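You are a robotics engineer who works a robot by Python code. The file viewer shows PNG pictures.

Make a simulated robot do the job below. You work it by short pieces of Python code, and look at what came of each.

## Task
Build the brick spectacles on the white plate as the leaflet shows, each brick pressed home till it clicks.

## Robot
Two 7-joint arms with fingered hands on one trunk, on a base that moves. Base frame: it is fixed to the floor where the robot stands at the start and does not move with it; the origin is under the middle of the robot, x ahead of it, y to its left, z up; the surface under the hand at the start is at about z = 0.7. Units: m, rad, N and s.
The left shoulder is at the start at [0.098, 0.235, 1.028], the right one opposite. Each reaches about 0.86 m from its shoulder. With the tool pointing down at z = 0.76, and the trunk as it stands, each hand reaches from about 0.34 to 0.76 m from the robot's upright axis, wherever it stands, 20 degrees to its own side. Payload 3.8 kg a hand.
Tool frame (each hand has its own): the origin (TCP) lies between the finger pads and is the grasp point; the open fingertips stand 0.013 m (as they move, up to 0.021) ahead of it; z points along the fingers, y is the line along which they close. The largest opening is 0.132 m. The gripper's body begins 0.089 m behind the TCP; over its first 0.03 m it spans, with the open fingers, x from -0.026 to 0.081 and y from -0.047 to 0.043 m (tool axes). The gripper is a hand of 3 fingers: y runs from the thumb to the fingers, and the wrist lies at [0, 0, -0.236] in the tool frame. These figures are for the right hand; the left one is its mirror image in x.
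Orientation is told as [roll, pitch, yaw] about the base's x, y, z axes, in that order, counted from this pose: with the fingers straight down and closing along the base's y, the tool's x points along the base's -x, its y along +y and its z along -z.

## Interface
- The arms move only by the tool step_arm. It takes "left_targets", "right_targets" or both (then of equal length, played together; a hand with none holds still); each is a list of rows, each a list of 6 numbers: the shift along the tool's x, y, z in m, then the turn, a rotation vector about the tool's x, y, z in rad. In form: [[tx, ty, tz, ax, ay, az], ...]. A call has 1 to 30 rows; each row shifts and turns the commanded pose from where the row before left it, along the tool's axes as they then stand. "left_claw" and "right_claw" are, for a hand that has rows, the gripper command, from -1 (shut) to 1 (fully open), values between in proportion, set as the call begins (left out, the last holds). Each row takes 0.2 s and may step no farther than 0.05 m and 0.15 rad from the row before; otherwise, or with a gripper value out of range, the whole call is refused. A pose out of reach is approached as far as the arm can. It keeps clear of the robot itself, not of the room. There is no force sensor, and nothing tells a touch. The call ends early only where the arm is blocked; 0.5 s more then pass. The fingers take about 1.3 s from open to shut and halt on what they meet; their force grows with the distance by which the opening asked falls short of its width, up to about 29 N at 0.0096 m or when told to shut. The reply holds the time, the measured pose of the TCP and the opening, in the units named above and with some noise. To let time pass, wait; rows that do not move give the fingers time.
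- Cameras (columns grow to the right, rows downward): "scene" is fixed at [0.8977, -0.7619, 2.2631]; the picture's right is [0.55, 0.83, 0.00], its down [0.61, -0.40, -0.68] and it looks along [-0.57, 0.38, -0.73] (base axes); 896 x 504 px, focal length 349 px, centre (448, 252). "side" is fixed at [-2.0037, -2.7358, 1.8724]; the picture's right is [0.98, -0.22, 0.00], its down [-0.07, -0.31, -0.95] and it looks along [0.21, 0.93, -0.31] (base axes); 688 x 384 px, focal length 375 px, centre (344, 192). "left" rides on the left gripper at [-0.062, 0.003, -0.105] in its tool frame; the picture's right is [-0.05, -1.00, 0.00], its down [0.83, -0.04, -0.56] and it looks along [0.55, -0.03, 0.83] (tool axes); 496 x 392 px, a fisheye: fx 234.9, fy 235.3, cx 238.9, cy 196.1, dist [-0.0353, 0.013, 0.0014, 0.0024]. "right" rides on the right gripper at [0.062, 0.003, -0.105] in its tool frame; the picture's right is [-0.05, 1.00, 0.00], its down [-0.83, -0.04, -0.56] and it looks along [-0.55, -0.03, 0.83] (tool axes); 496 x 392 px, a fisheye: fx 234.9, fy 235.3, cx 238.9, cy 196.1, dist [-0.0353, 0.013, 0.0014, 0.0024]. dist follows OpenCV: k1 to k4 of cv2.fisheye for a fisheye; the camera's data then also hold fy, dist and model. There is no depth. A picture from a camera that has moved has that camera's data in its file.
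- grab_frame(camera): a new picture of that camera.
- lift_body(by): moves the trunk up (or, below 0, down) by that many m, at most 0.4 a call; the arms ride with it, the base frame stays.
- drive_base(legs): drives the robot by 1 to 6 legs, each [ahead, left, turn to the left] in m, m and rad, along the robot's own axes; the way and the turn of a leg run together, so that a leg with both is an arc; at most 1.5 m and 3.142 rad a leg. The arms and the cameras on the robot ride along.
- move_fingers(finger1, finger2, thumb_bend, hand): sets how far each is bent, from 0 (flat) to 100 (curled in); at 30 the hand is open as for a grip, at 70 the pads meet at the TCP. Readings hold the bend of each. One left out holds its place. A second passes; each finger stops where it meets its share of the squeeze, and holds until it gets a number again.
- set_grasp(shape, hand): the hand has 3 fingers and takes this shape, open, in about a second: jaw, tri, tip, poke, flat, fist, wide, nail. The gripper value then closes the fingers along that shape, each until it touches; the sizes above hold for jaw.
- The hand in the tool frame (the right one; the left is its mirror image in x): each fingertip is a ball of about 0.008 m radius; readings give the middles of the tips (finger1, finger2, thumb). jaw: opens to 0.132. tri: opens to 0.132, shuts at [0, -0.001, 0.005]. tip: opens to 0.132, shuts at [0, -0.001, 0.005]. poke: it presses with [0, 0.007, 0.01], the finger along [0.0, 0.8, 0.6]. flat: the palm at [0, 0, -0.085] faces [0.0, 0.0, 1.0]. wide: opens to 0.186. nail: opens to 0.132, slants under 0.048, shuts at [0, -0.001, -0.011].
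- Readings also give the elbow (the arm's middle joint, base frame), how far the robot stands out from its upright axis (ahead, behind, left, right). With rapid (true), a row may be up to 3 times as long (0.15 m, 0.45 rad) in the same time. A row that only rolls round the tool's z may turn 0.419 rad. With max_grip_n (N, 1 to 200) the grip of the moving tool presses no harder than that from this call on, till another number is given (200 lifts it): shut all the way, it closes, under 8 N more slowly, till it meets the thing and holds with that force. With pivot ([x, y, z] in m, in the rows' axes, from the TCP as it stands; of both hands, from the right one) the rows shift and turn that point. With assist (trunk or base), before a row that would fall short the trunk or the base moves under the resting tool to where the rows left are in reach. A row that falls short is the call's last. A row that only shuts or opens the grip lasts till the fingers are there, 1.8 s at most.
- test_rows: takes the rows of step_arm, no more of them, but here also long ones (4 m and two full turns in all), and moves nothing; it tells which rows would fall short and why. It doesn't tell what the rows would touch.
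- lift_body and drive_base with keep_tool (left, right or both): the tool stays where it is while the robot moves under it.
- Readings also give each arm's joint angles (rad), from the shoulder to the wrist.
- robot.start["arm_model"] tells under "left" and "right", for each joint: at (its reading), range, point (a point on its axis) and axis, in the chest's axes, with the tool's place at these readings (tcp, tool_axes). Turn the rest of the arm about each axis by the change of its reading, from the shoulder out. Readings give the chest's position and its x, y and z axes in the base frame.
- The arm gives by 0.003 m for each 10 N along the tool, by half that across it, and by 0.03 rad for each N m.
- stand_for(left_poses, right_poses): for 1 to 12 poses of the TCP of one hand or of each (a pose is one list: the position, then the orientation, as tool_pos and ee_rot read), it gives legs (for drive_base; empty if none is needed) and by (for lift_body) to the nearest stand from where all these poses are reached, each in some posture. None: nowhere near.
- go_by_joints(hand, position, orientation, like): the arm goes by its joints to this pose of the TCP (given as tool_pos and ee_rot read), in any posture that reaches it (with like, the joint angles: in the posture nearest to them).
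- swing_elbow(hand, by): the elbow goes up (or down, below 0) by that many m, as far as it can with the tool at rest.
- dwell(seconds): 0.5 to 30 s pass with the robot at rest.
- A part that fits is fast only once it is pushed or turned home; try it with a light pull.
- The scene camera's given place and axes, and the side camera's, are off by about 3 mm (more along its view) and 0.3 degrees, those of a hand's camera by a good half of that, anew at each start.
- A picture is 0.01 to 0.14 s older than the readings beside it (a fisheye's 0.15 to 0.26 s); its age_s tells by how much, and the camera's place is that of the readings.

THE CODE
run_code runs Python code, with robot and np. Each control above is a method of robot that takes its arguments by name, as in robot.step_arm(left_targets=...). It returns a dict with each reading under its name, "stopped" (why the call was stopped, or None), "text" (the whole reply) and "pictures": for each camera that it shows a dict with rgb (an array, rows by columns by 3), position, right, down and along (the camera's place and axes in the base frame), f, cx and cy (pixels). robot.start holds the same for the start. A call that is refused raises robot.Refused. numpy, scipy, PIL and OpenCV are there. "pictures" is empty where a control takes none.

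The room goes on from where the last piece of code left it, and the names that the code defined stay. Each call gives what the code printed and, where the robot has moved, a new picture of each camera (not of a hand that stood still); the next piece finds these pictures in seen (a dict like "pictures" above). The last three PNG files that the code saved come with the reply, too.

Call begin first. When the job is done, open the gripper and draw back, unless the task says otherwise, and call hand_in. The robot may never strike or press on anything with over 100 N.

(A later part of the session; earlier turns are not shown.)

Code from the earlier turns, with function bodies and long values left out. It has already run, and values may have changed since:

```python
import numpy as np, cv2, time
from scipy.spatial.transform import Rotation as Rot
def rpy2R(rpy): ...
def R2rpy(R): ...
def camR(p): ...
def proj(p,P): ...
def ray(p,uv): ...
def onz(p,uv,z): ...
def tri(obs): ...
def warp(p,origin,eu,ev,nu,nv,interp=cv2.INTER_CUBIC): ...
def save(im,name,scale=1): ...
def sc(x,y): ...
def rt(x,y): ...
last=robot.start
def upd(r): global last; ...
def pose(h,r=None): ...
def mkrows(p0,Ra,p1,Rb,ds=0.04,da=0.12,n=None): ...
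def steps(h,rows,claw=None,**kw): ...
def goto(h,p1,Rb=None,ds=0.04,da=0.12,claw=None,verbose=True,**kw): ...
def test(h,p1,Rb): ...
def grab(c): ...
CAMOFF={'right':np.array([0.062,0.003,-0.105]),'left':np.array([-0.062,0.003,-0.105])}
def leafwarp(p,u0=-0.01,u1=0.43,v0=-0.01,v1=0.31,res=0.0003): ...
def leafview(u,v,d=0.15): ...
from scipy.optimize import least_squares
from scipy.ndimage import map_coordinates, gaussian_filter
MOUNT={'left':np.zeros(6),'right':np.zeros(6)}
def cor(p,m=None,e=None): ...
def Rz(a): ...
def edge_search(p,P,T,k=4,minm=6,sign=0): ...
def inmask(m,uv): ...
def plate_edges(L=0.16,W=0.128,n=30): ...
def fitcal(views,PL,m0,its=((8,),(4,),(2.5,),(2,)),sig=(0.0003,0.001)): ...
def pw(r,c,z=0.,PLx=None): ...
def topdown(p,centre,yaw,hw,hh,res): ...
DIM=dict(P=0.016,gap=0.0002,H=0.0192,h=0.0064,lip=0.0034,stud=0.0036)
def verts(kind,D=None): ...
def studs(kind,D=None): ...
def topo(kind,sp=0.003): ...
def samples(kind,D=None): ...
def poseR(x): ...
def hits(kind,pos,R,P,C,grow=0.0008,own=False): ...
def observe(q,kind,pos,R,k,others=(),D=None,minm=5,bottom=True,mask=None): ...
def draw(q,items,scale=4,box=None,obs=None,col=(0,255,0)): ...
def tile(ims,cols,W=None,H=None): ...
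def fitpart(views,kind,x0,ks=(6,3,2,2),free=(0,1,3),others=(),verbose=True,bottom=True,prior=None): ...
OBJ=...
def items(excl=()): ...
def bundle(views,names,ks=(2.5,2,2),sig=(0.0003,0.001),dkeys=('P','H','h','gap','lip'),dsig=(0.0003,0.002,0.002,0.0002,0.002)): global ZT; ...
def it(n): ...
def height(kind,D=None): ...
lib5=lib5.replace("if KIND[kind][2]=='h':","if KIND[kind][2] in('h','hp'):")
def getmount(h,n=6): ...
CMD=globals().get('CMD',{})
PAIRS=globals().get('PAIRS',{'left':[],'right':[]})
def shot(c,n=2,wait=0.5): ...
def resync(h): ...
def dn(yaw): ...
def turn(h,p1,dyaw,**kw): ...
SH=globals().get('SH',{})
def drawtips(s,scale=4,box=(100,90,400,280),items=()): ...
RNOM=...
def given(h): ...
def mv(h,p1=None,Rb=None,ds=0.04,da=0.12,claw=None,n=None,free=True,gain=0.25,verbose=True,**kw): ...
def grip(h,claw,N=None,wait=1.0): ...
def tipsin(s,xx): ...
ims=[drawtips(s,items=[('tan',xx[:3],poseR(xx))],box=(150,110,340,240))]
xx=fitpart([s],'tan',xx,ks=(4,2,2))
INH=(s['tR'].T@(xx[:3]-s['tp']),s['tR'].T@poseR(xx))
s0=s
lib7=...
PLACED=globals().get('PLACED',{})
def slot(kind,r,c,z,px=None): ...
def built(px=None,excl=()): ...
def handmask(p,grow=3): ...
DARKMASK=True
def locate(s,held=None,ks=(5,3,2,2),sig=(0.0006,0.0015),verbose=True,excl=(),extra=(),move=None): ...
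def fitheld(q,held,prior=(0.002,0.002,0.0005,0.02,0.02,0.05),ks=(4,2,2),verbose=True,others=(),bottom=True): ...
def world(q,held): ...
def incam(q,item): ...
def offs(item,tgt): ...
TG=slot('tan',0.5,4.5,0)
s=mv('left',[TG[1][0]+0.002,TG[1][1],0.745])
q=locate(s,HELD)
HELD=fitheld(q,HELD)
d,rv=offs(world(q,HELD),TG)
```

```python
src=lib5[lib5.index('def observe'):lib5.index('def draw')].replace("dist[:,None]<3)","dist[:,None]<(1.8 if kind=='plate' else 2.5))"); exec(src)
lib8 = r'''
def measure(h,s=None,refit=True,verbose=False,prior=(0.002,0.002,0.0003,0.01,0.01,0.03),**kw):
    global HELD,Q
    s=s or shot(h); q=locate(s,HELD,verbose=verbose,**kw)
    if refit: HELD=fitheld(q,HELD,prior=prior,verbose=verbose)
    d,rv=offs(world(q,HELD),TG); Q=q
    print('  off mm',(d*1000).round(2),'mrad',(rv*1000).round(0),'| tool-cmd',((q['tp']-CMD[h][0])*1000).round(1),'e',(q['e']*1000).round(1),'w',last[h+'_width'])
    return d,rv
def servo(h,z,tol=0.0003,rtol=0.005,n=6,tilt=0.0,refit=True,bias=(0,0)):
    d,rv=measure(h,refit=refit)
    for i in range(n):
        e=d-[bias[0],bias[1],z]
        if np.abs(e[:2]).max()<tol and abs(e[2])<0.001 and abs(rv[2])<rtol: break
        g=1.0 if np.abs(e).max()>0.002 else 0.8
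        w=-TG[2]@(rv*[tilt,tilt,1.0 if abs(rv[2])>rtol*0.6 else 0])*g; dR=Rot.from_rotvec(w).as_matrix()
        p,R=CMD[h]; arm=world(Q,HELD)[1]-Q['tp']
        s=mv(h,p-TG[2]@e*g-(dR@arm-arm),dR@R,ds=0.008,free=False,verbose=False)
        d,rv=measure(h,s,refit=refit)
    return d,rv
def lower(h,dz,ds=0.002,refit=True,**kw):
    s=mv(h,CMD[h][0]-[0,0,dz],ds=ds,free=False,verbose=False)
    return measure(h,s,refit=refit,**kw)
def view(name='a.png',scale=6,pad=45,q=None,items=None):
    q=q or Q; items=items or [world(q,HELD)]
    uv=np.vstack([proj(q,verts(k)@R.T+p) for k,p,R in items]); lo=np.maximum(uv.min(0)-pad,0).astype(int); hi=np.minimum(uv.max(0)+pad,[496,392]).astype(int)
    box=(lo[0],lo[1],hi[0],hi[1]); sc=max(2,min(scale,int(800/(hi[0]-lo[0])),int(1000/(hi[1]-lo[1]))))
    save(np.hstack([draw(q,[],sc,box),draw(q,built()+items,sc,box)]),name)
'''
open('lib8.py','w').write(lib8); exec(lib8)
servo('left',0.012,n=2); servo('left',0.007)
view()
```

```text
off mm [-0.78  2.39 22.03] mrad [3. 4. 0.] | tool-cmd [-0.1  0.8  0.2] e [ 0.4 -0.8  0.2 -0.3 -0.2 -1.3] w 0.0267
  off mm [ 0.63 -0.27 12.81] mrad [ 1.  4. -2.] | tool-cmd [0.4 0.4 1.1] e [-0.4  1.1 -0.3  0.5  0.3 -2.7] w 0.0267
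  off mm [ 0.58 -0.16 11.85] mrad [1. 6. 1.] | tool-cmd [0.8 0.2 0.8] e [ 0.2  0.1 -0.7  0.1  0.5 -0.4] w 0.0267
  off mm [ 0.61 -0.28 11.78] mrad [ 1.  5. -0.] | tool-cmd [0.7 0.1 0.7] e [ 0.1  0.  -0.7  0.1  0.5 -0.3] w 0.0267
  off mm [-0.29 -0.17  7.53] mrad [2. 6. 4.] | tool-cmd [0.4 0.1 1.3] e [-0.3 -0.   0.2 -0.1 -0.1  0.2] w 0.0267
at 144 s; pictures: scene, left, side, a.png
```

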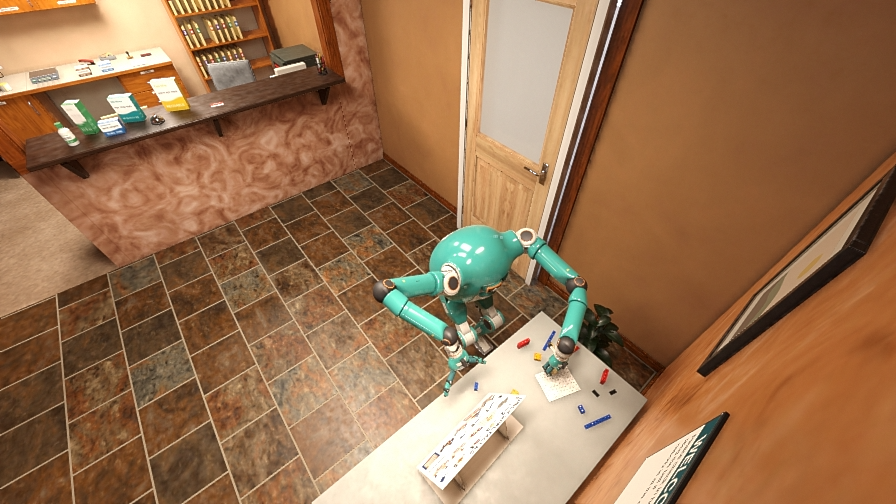

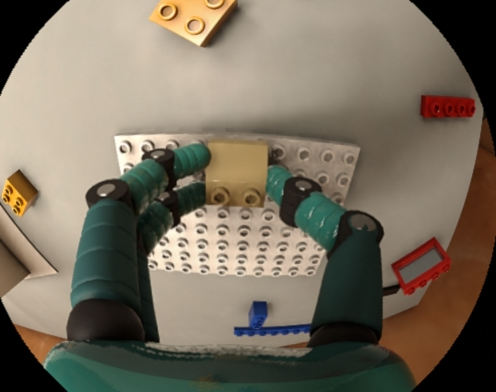

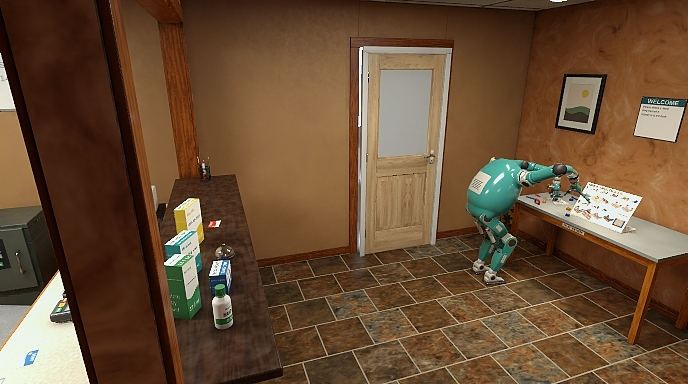

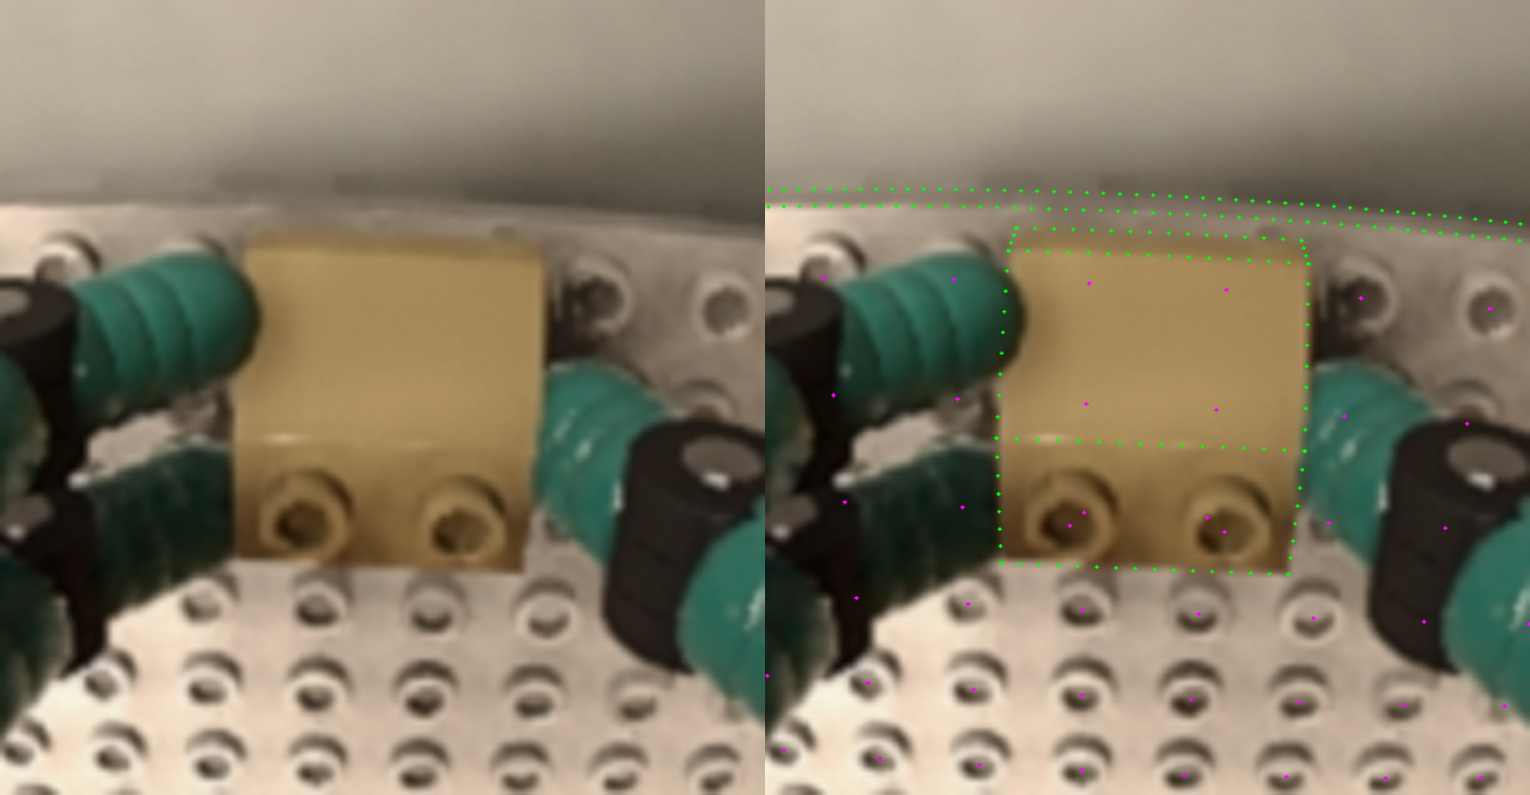

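```python
for i in range(6):
    d,rv=lower('left',0.0015)
    if Q['tp'][2]-CMD['left'][0][2]>0.0045: break
view()
```

```text
off mm [-0.    0.93  5.39] mrad [-1.  8.  1.] | tool-cmd [0.9 1.  0.7] e [-0.8  0.7  0.3  0.3 -0.2 -1.8] w 0.0267
  off mm [-0.48 -0.14  4.07] mrad [-1.  9.  2.] | tool-cmd [0.2 0.1 0.9] e [-1.1  0.7 -0.   0.2  0.3 -0.2] w 0.0267
  off mm [ 0.05 -0.04  3.28] mrad [-3. 12.  4.] | tool-cmd [0.8 0.1 1.5] e [ 0.4  0.  -0.4  0.   0.1  1.5] w 0.0266
  off mm [ 0.18 -0.02  2.9 ] mrad [-4. 15.  1.] | tool-cmd [0.9 0.  2.6] e [ 0.5  0.1 -0.4  0.   0.1  1.3] w 0.0264
  off mm [ 0.22 -0.14  2.62] mrad [-3. 17.  0.] | tool-cmd [ 0.9 -0.1  3.7] e [-0.7  0.6 -0.2  0.2  0.5  0.3] w 0.0264
  off mm [ 0.36 -0.17  2.29] mrad [-3. 19. -4.] | tool-cmd [ 1.  -0.1  4.8] e [-0.7  0.7 -0.3  0.3  0.4  0.4] w 0.0265
at 150 s; pictures: scene, left, side, a.png
```

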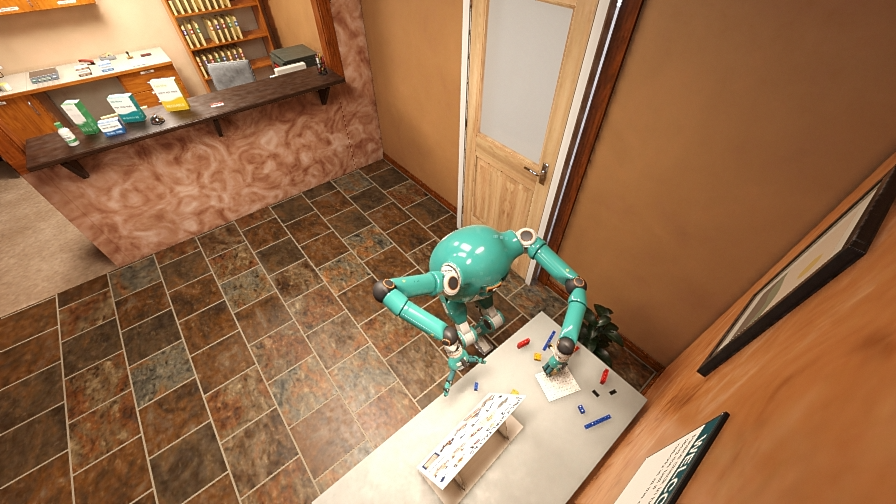

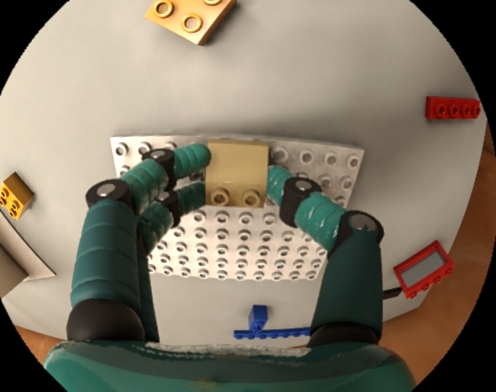

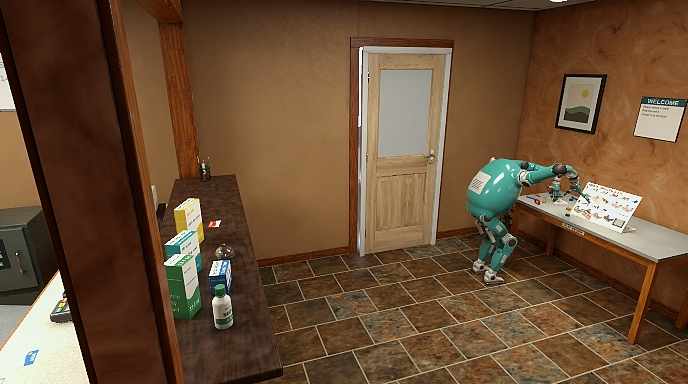

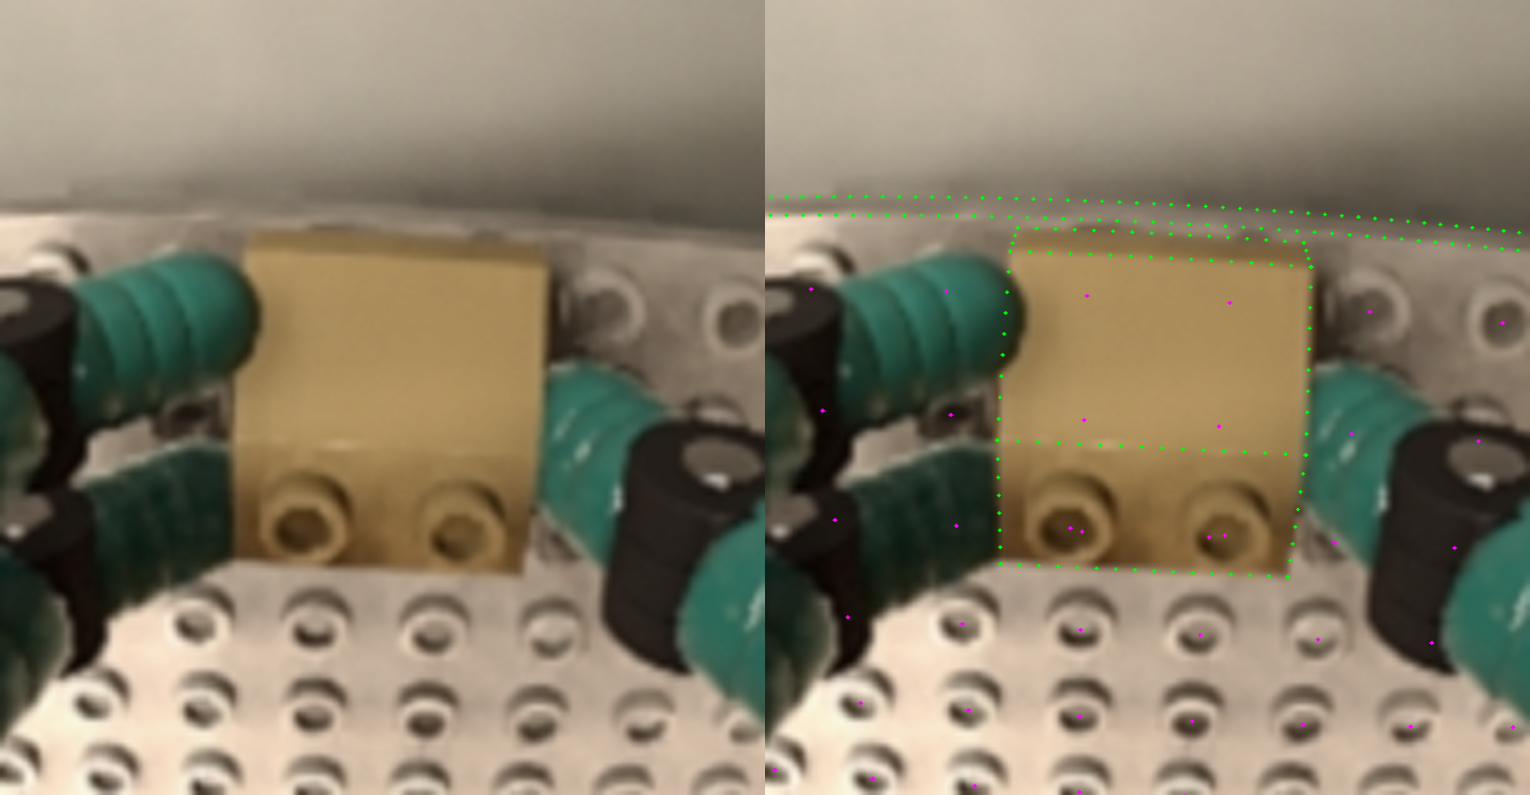

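```python
grip('left',-1,25,0.5)
for i in range(5):
    d,rv=lower('left',0.0015,prior=(0.002,0.002,0.0008,0.01,0.01,0.03))
    if Q['tp'][2]-CMD['left'][0][2]>0.009: break
view()
```

```text
w 0.0271 [[-0.0121, 0.0211, 0.0045], [0.0119, 0.0206, 0.0056], [-0.0006, -0.0216, 0.0032]] [62.0, 62.0, 61.0]
  off mm [ 0.32 -0.34  2.28] mrad [-2. 24. -5.] | tool-cmd [1.1 0.  5.7] e [-0.2 -0.8 -0.1 -0.4  0.2  0.8] w 0.0272
  off mm [ 0.2  -0.36  2.43] mrad [-2. 27. -9.] | tool-cmd [ 1.1 -0.1  7. ] e [-0.1 -0.8 -0.  -0.3  0.1  0.7] w 0.0275
  off mm [ 0.22 -0.19  2.24] mrad [-6. 32. -5.] | tool-cmd [ 1.2 -0.1  8.2] e [ 0.9  0.5  1.   0.1 -0.9  0. ] w 0.0277
  off mm [ 0.15 -0.25  2.26] mrad [-6. 37. -7.] | tool-cmd [ 1.3 -0.2  9.5] e [ 0.9  0.5  1.   0.1 -0.9  0. ] w 0.0282
at 154 s; pictures: scene, side, a.png
```

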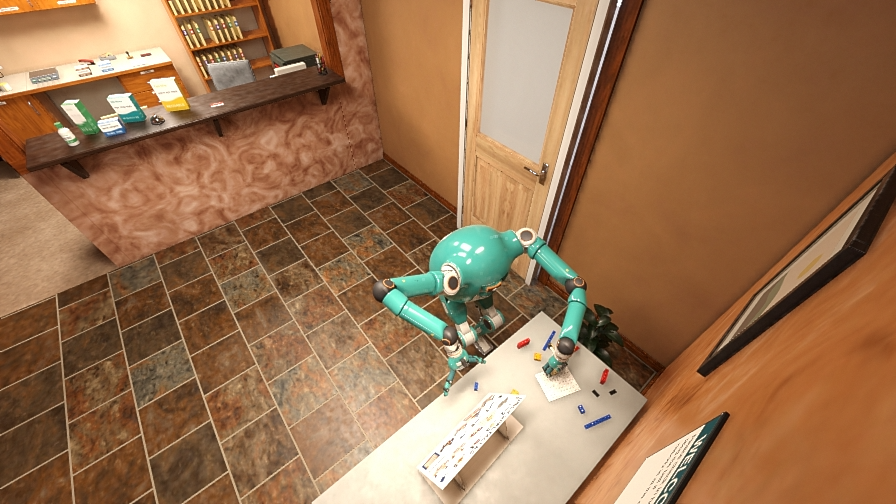

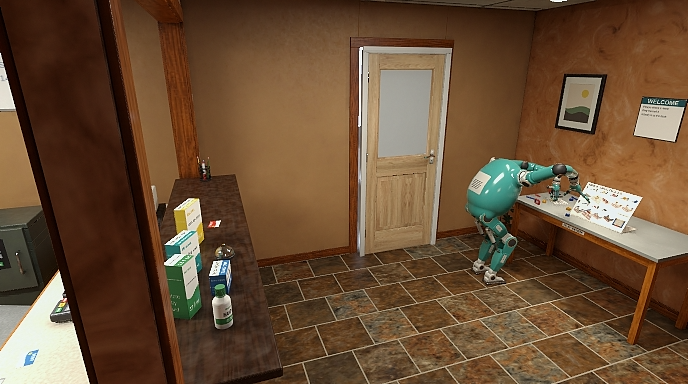

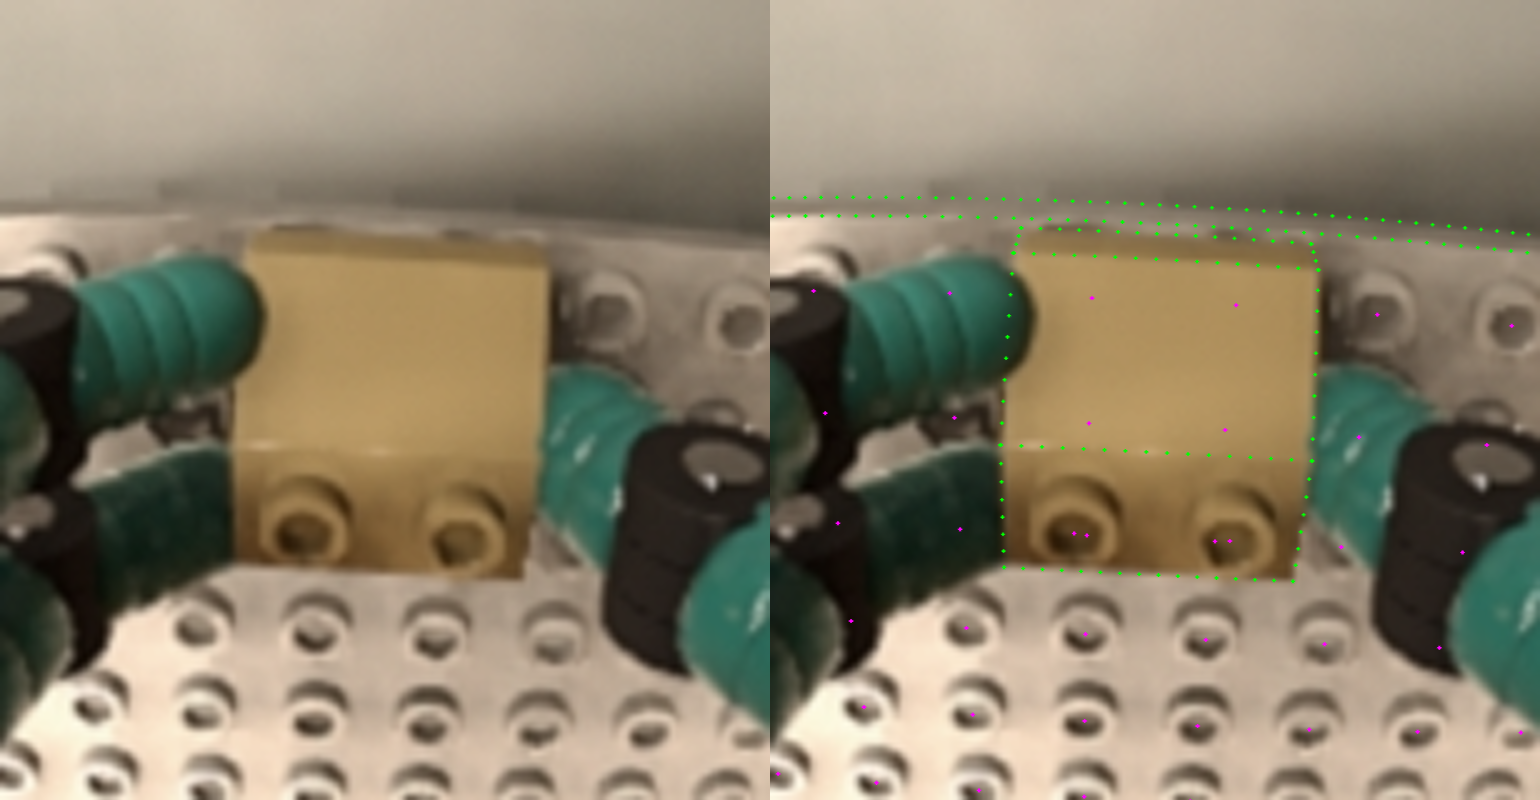

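```python
H0=HELD
hh=HELD
for i in range(3): hh=fitheld(Q,hh,prior=(0.002,0.002,0.002,0.1,0.1,0.05))
print(offs(world(Q,hh),TG))
d,rv=lower('left',-0.007,prior=(0.002,0.002,0.0008,0.03,0.03,0.03))
def lookpose(h,campos,target,rowang=0.0,roll=0.0):
    """tool pose with the camera at campos and target rowang rad above the picture's middle (picture top = down in the room)"""
    f=np.array(target,float)-campos; f/=np.linalg.norm(f)
    up=np.array([0,0,1.]); dwn=up-f*(f@up); dwn/=np.linalg.norm(dwn); rt=np.cross(dwn,f)
    Rc=np.c_[rt,dwn,f]@Rot.from_rotvec([0,0,roll]).as_matrix()@Rot.from_rotvec([-rowang,0,0]).as_matrix()
    R=Rc@RNOM[h].T
    return np.array(campos)-R@CAMOFF[h],R
pr,Rr=lookpose('right',np.array([0.50,-0.12,0.79]),TG[1],0.45)
print(pr,R2rpy(Rr),Rr[:,2],'wrist',pr-Rr[:,2]*0.236)
test('right',pr,Rr)
```

```text
held change [  0.1  -0.   -0.2 -25.4  28.6  -8.1] n 42 cost/n 0.09
 held change [  0.   -0.   -0.  -10.3   0.5  -5.2] n 42 cost/n 0.087
 held change [ 0.  -0.  -0.  -4.9 -1.1 -2.6] n 42 cost/n 0.086
(array([-0.00032346, -0.00074437,  0.00257092]), array([-0.04670396,  0.06507014, -0.02218753]))
  off mm [-0.16 -0.13  2.53] mrad [-9. 51. -6.] | tool-cmd [ 1.2 -0.1  2.9] e [ 0.2 -0.9 -0.  -0.2  0.1  0.4] w 0.0278
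[ 0.56850488 -0.01952143  0.78055866] [-0.0730776  -0.9575406   1.06015582] [ 0.46230969  0.67586783 -0.57399688] wrist [ 0.45939979 -0.17902624  0.91602193]
every row is in reach
right fingertips at the last pose, as now bent (base frame): [[0.471, 0.021, 0.773], [0.478, 0.033, 0.792], [0.646, -0.084, 0.792]]
at 156 s; pictures: scene, side
```

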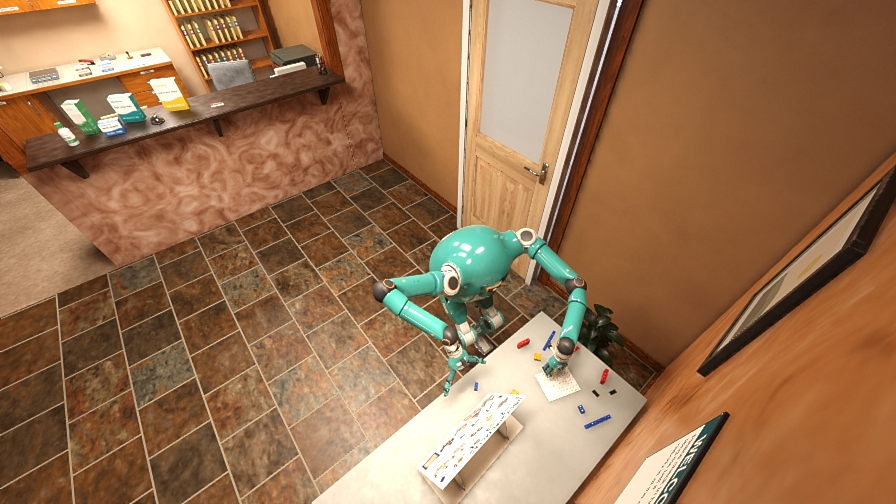

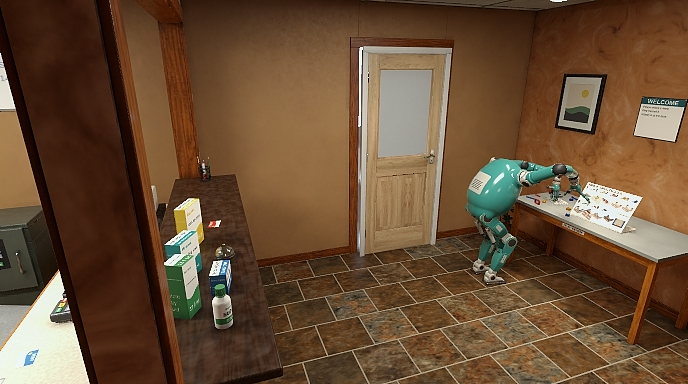

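```python
resync('right')
pr,Rr=lookpose('right',np.array([0.485,-0.165,0.775]),TG[1],0.25)
print(pr,R2rpy(Rr),'wrist',pr-Rr[:,2]*0.236)
mv('right',[0.43,-0.25,0.88],Rr)
s=mv('right',pr,Rr,ds=0.025)
print(last['right_joint angles'],last['right_elbow'])
s=shot('right',n=4)
qr=locate(s,None,ks=(6,4,3,2),sig=(0.002,0.004),extra=[world(Q,HELD)])
view(q=qr,items=[world(Q,HELD)],scale=8,pad=25)
```

```text
[ 0.54689075 -0.06095248  0.76011214] [-0.06653549 -0.91282851  1.11666951] wrist [ 0.45105645 -0.22150349  0.90410922]
right at [ 0.4318 -0.2485  0.8793] yaw 1.125 err mm [ 1.8  1.5 -0.7] mrad [-0. -4.  3.] w 0.1857
right at [ 0.5474 -0.0616  0.7586] yaw 1.108 err mm [ 0.5 -0.6 -1.5] mrad [ 5.  3. -2.] w 0.1857
[1.611, 1.276, -1.367, 2.033, 1.044, -0.375, -1.248] [0.3178, -0.4723, 0.9942]
 locate e [ 2.1 -1.2 -1.  -1.5 -2.3  6.5] n [46] med px 0.11
at 163 s; pictures: scene, right, side, a.png
```

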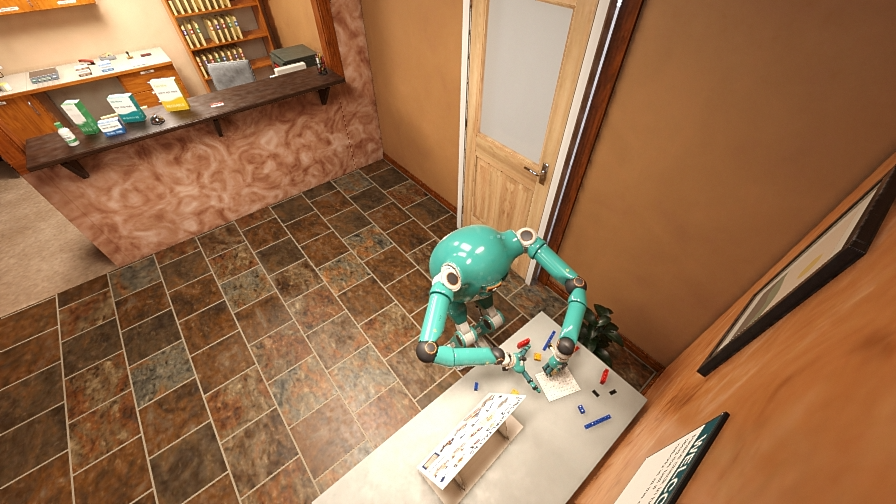

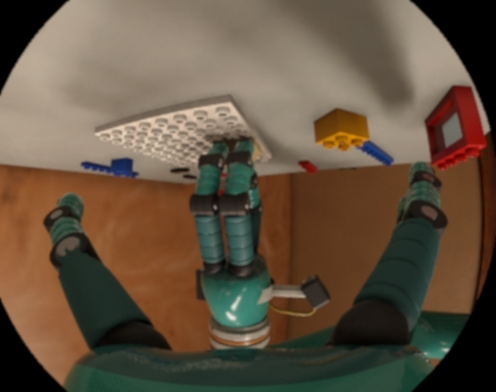

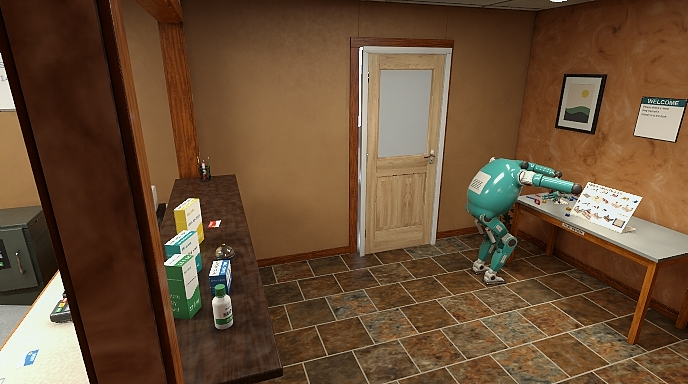

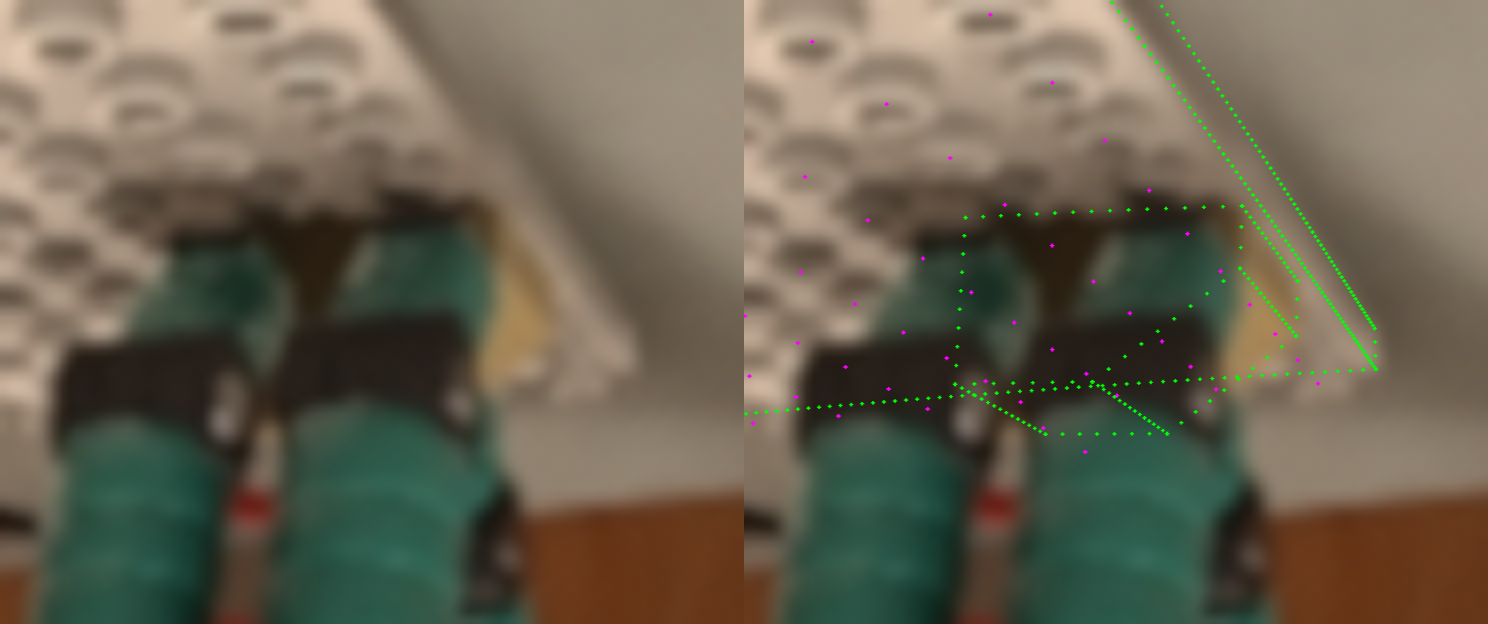

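```python
for i in range(3): d,rv=lower('left',-0.002,prior=(0.002,0.002,0.0008,0.03,0.03,0.03))
hh=HELD
for i in range(3): hh=fitheld(Q,hh,prior=(0.002,0.002,0.002,0.1,0.1,0.05))
print(offs(world(Q,hh),TG))
H00=incam(cor(s0),('tan',xx[:3],poseR(xx))); print('as grasped',offs(world(Q,H00),TG))
view(items=[world(Q,H00)],scale=10,pad=8)
```

```text
off mm [ 0.05 -0.1   2.32] mrad [-11.  46.  -6.] | tool-cmd [ 1.2 -0.1  1. ] e [ 0.2 -0.9 -0.1 -0.1  0.2 -0.1] w 0.0277
  off mm [-0.11 -0.54  2.25] mrad [-8. 54. -6.] | tool-cmd [ 1.2 -0.4 -0.9] e [ 0.3  0.   0.8 -0.3 -0.5  2.2] w 0.0279
  off mm [-0.36 -1.03  3.25] mrad [-7. 54. -4.] | tool-cmd [ 0.7 -0.9 -1.8] e [-0.3 -0.5 -1.3 -0.1  1.1  1.3] w 0.0278
 held change [-0.  -0.   0.2  9.6  1.5  4.7] n 45 cost/n 0.097
 held change [-0.   0.   0.   6.7  0.8  3.4] n 45 cost/n 0.096
 held change [-0.   0.   0.   5.8  0.3  2.7] n 45 cost/n 0.096
(array([-0.00030866, -0.00074591,  0.00306348]), array([0.01511745, 0.05624335, 0.00592803]))
as grasped (array([ 3.32067886e-05, -9.57746105e-04,  3.04022428e-03]), array([-0.00030379, -0.00121559, -0.00130158]))
at 166 s; pictures: scene, left, side, a.png
```

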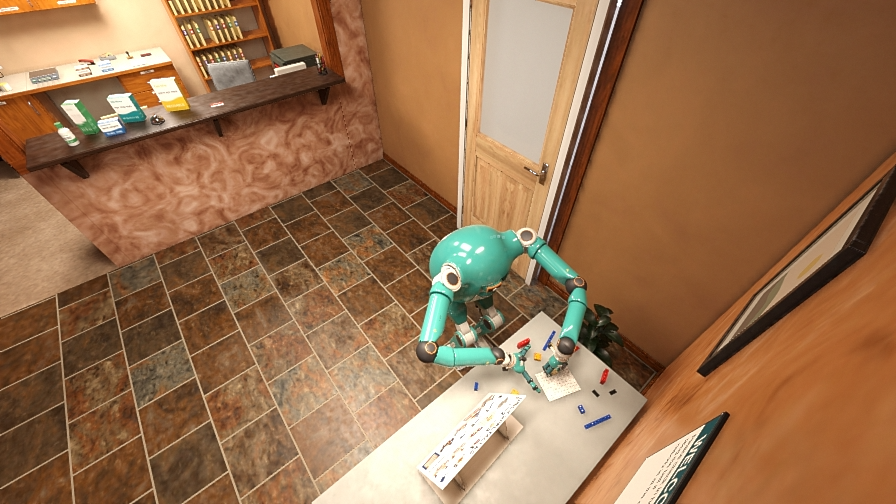

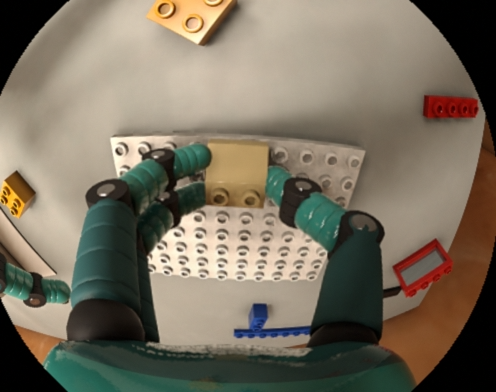

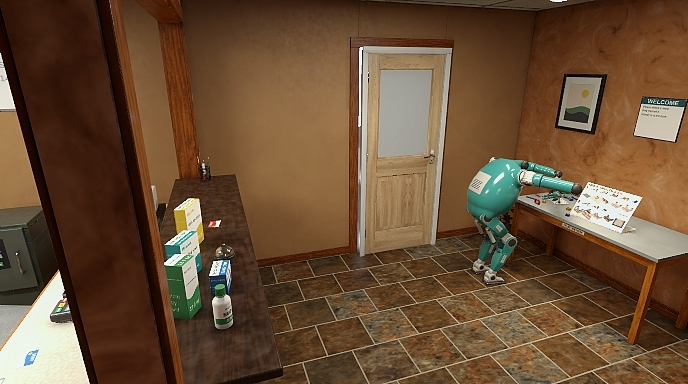

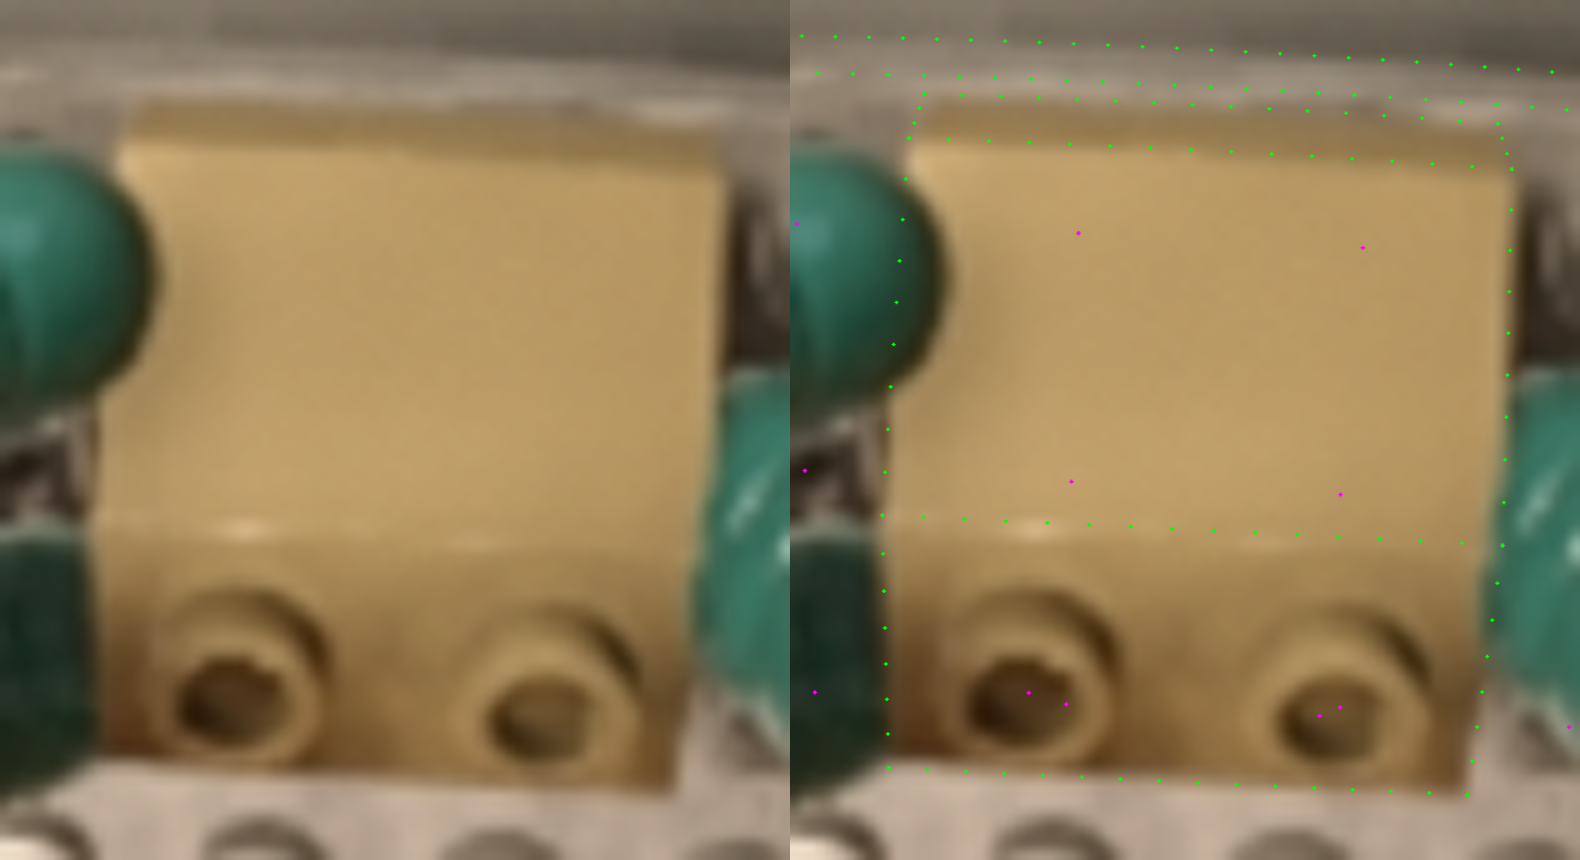

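```python
HELD=H00
def info():
    uv,r=Q['used']; return
for i in range(2):
    d,rv=lower('left',-0.002,refit=False); print('   reading z',last['left_tool_pos'][2],'cam-based',SH['left']['tp'][2].round(4),'cmd',CMD['left'][0][2].round(4))
view(scale=10,pad=12)
```

```text
off mm [0.12 0.95 8.21] mrad [-0. -2. -2.] | tool-cmd [1.2 1.  1.3] e [-0.   0.7  0.1  0.1 -0.1  1.6] w 0.0278
   reading z 0.729 cam-based 0.7304 cmd 0.7295
  off mm [-0.17 -0.71  9.09] mrad [-1. -2. -2.] | tool-cmd [ 0.5 -0.5  0.2] e [-0.6  0.1  0.2 -0.1 -0.   1.2] w 0.0278
   reading z 0.7316 cam-based 0.7316 cmd 0.7315
at 168 s; pictures: scene, left, side, a.png
```

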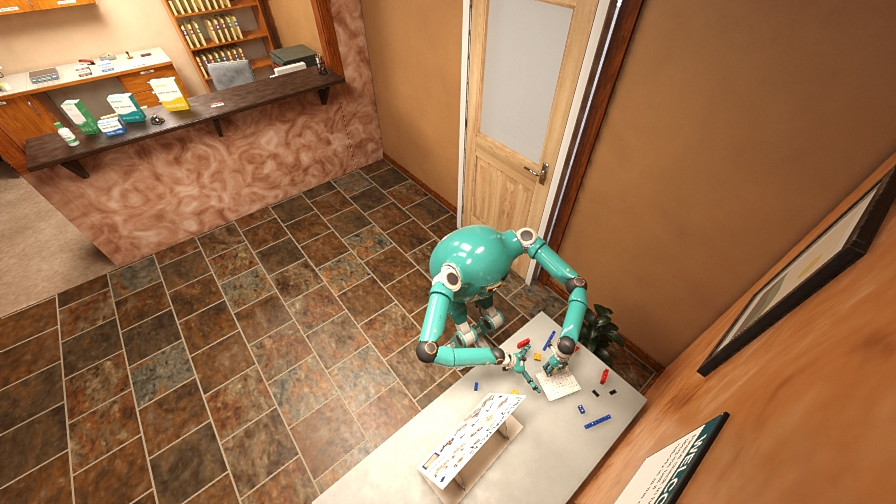

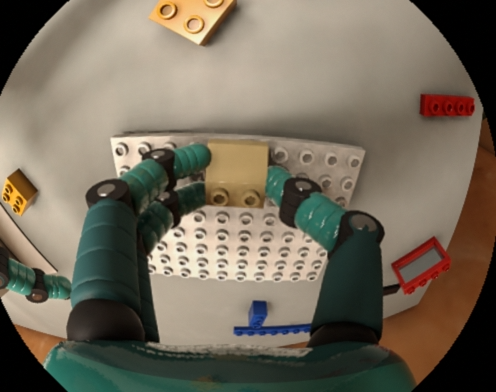

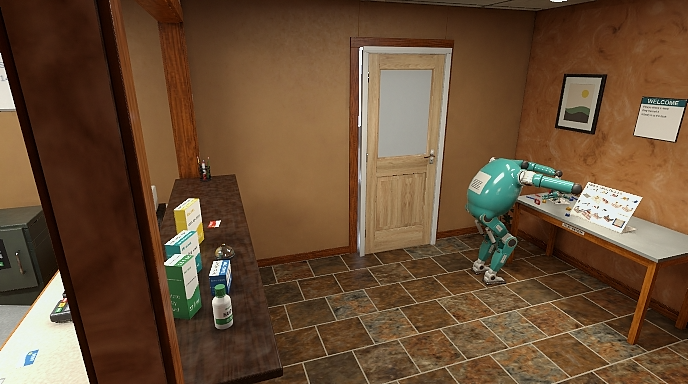

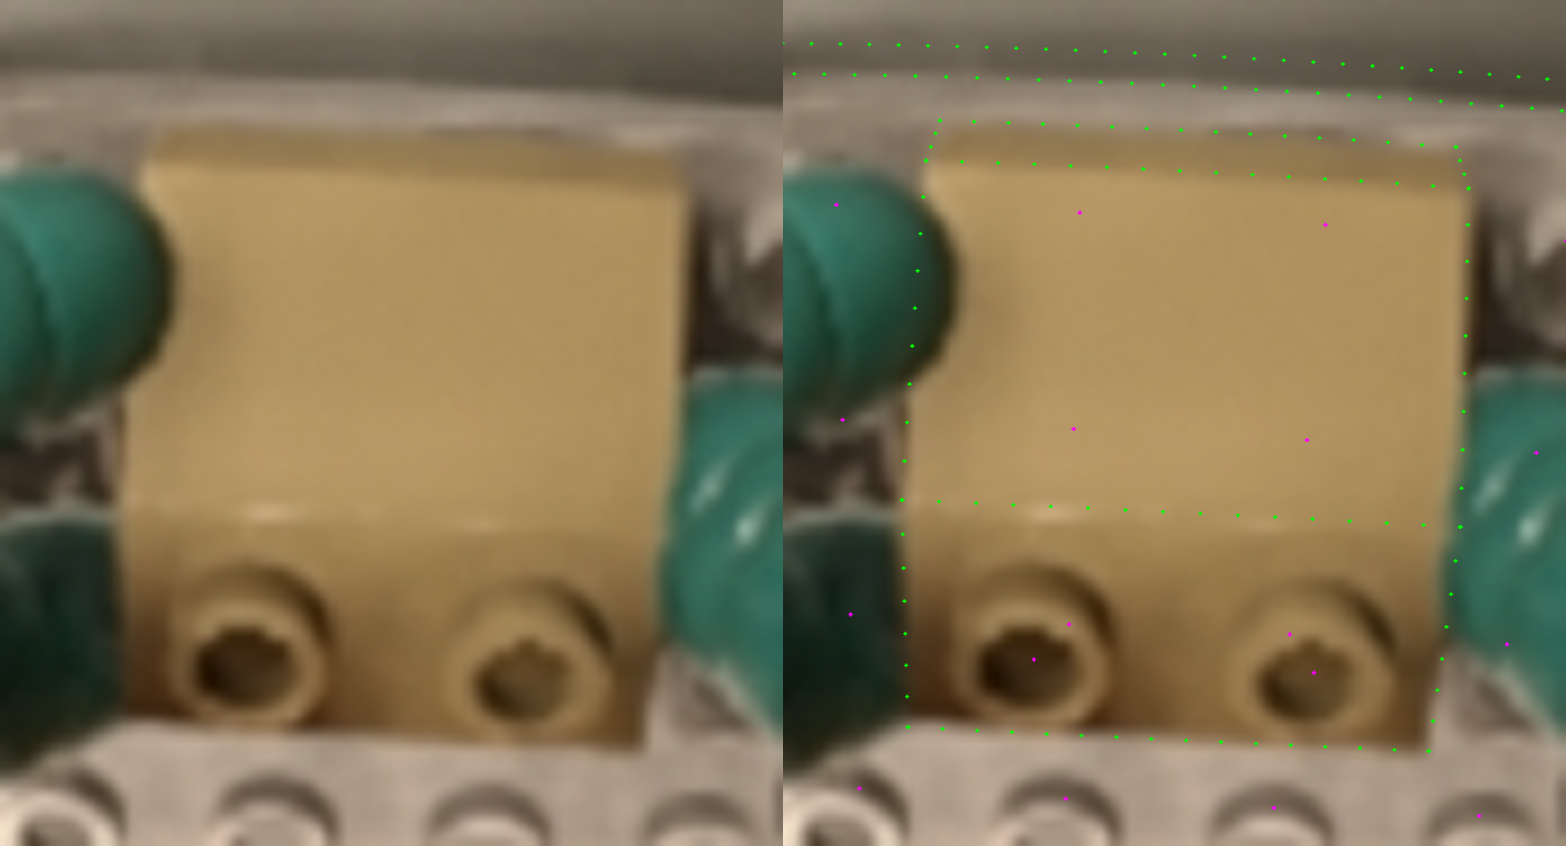

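```python
Slift=SH['left']
for i in range(4): d,rv=lower('left',0.002,refit=False)
grip('left',-0.3,None,0.5)
s=mv('left',CMD['left'][0]+[0,0,0.03],ds=0.01,free=False)
V=[s]
mv('right',[0.43,-0.2,0.86],ds=0.03)
grip('left',1)
yawP=OBJ['plate'][1][3]
for pos,yaw in [([0.64,0.005,0.755],yawP+np.pi),([0.56,0.02,0.76],yawP+np.pi),([0.60,0.0,0.76],yawP+np.pi/2),([0.62,0.02,0.76],yawP+0.7)]:
    V.append(mv('left',pos,dn(yaw)))
save(tile([v['rgb'] for v in V[1:]],2),'a.png',1.5)
```

```text
off mm [0.34 0.62 7.56] mrad [-0. -0. -1.] | tool-cmd [1.3 0.6 0.7] e [-0.5  0.7 -0.   0.2  0.2  0.3] w 0.0278
  off mm [-0.58 -2.08  4.58] mrad [-1. -1. -4.] | tool-cmd [-0.2 -1.8 -0.3] e [-1.  -2.1 -0.4 -0.5  0.8 -0.6] w 0.0278
  off mm [ 0.3  -0.41  2.14] mrad [-2. -2. -4.] | tool-cmd [ 1.  -0.4 -0.7] e [-0.8 -2.8 -0.1 -1.   0.5 -1.1] w 0.0278
  off mm [0.25 0.01 2.14] mrad [-4. -0. -6.] | tool-cmd [1.1 0.  1.3] e [-0.5 -1.1 -0.2 -0.1 -0.  -3.3] w 0.0278
w 0.0455 [[-0.0126, 0.031, 0.0053], [0.0122, 0.0302, 0.0057], [-0.0005, -0.0317, 0.003]] [56.0, 56.0, 56.0]
left at [0.5949 0.0152 0.7539] yaw 2.894 err mm [0.7 0.2 0.4] mrad [-1. -2.  1.] w 0.0463
right at [ 0.4334 -0.2018  0.8586] yaw 1.115 err mm [ 3.4 -1.8 -1.4] mrad [3. 1. 1.] w 0.1857
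w 0.1309 [[-0.0125, 0.0727, 0.0044], [0.0125, 0.0738, 0.0054], [0.0001, -0.0751, 0.0039]] [30.0, 30.0, 31.0]
left at [0.6412 0.0044 0.7551] yaw 2.894 err mm [ 1.2 -0.6  0.1] mrad [-1. -1.  1.] w 0.1309
left at [0.5598 0.0202 0.7581] yaw 2.895 err mm [-0.2  0.2 -1.9] mrad [ 0. -0.  2.] w 0.1309
left at [0.6004 0.0012 0.7594] yaw 1.323 err mm [ 0.4  1.2 -0.6] mrad [0. 6. 1.] w 0.1309
left at [0.6202 0.0199 0.7599] yaw 0.452 err mm [ 0.2 -0.1 -0.1] mrad [2. 1. 1.] w 0.1309
at 189 s; pictures: scene, right, left, side, a.png
```

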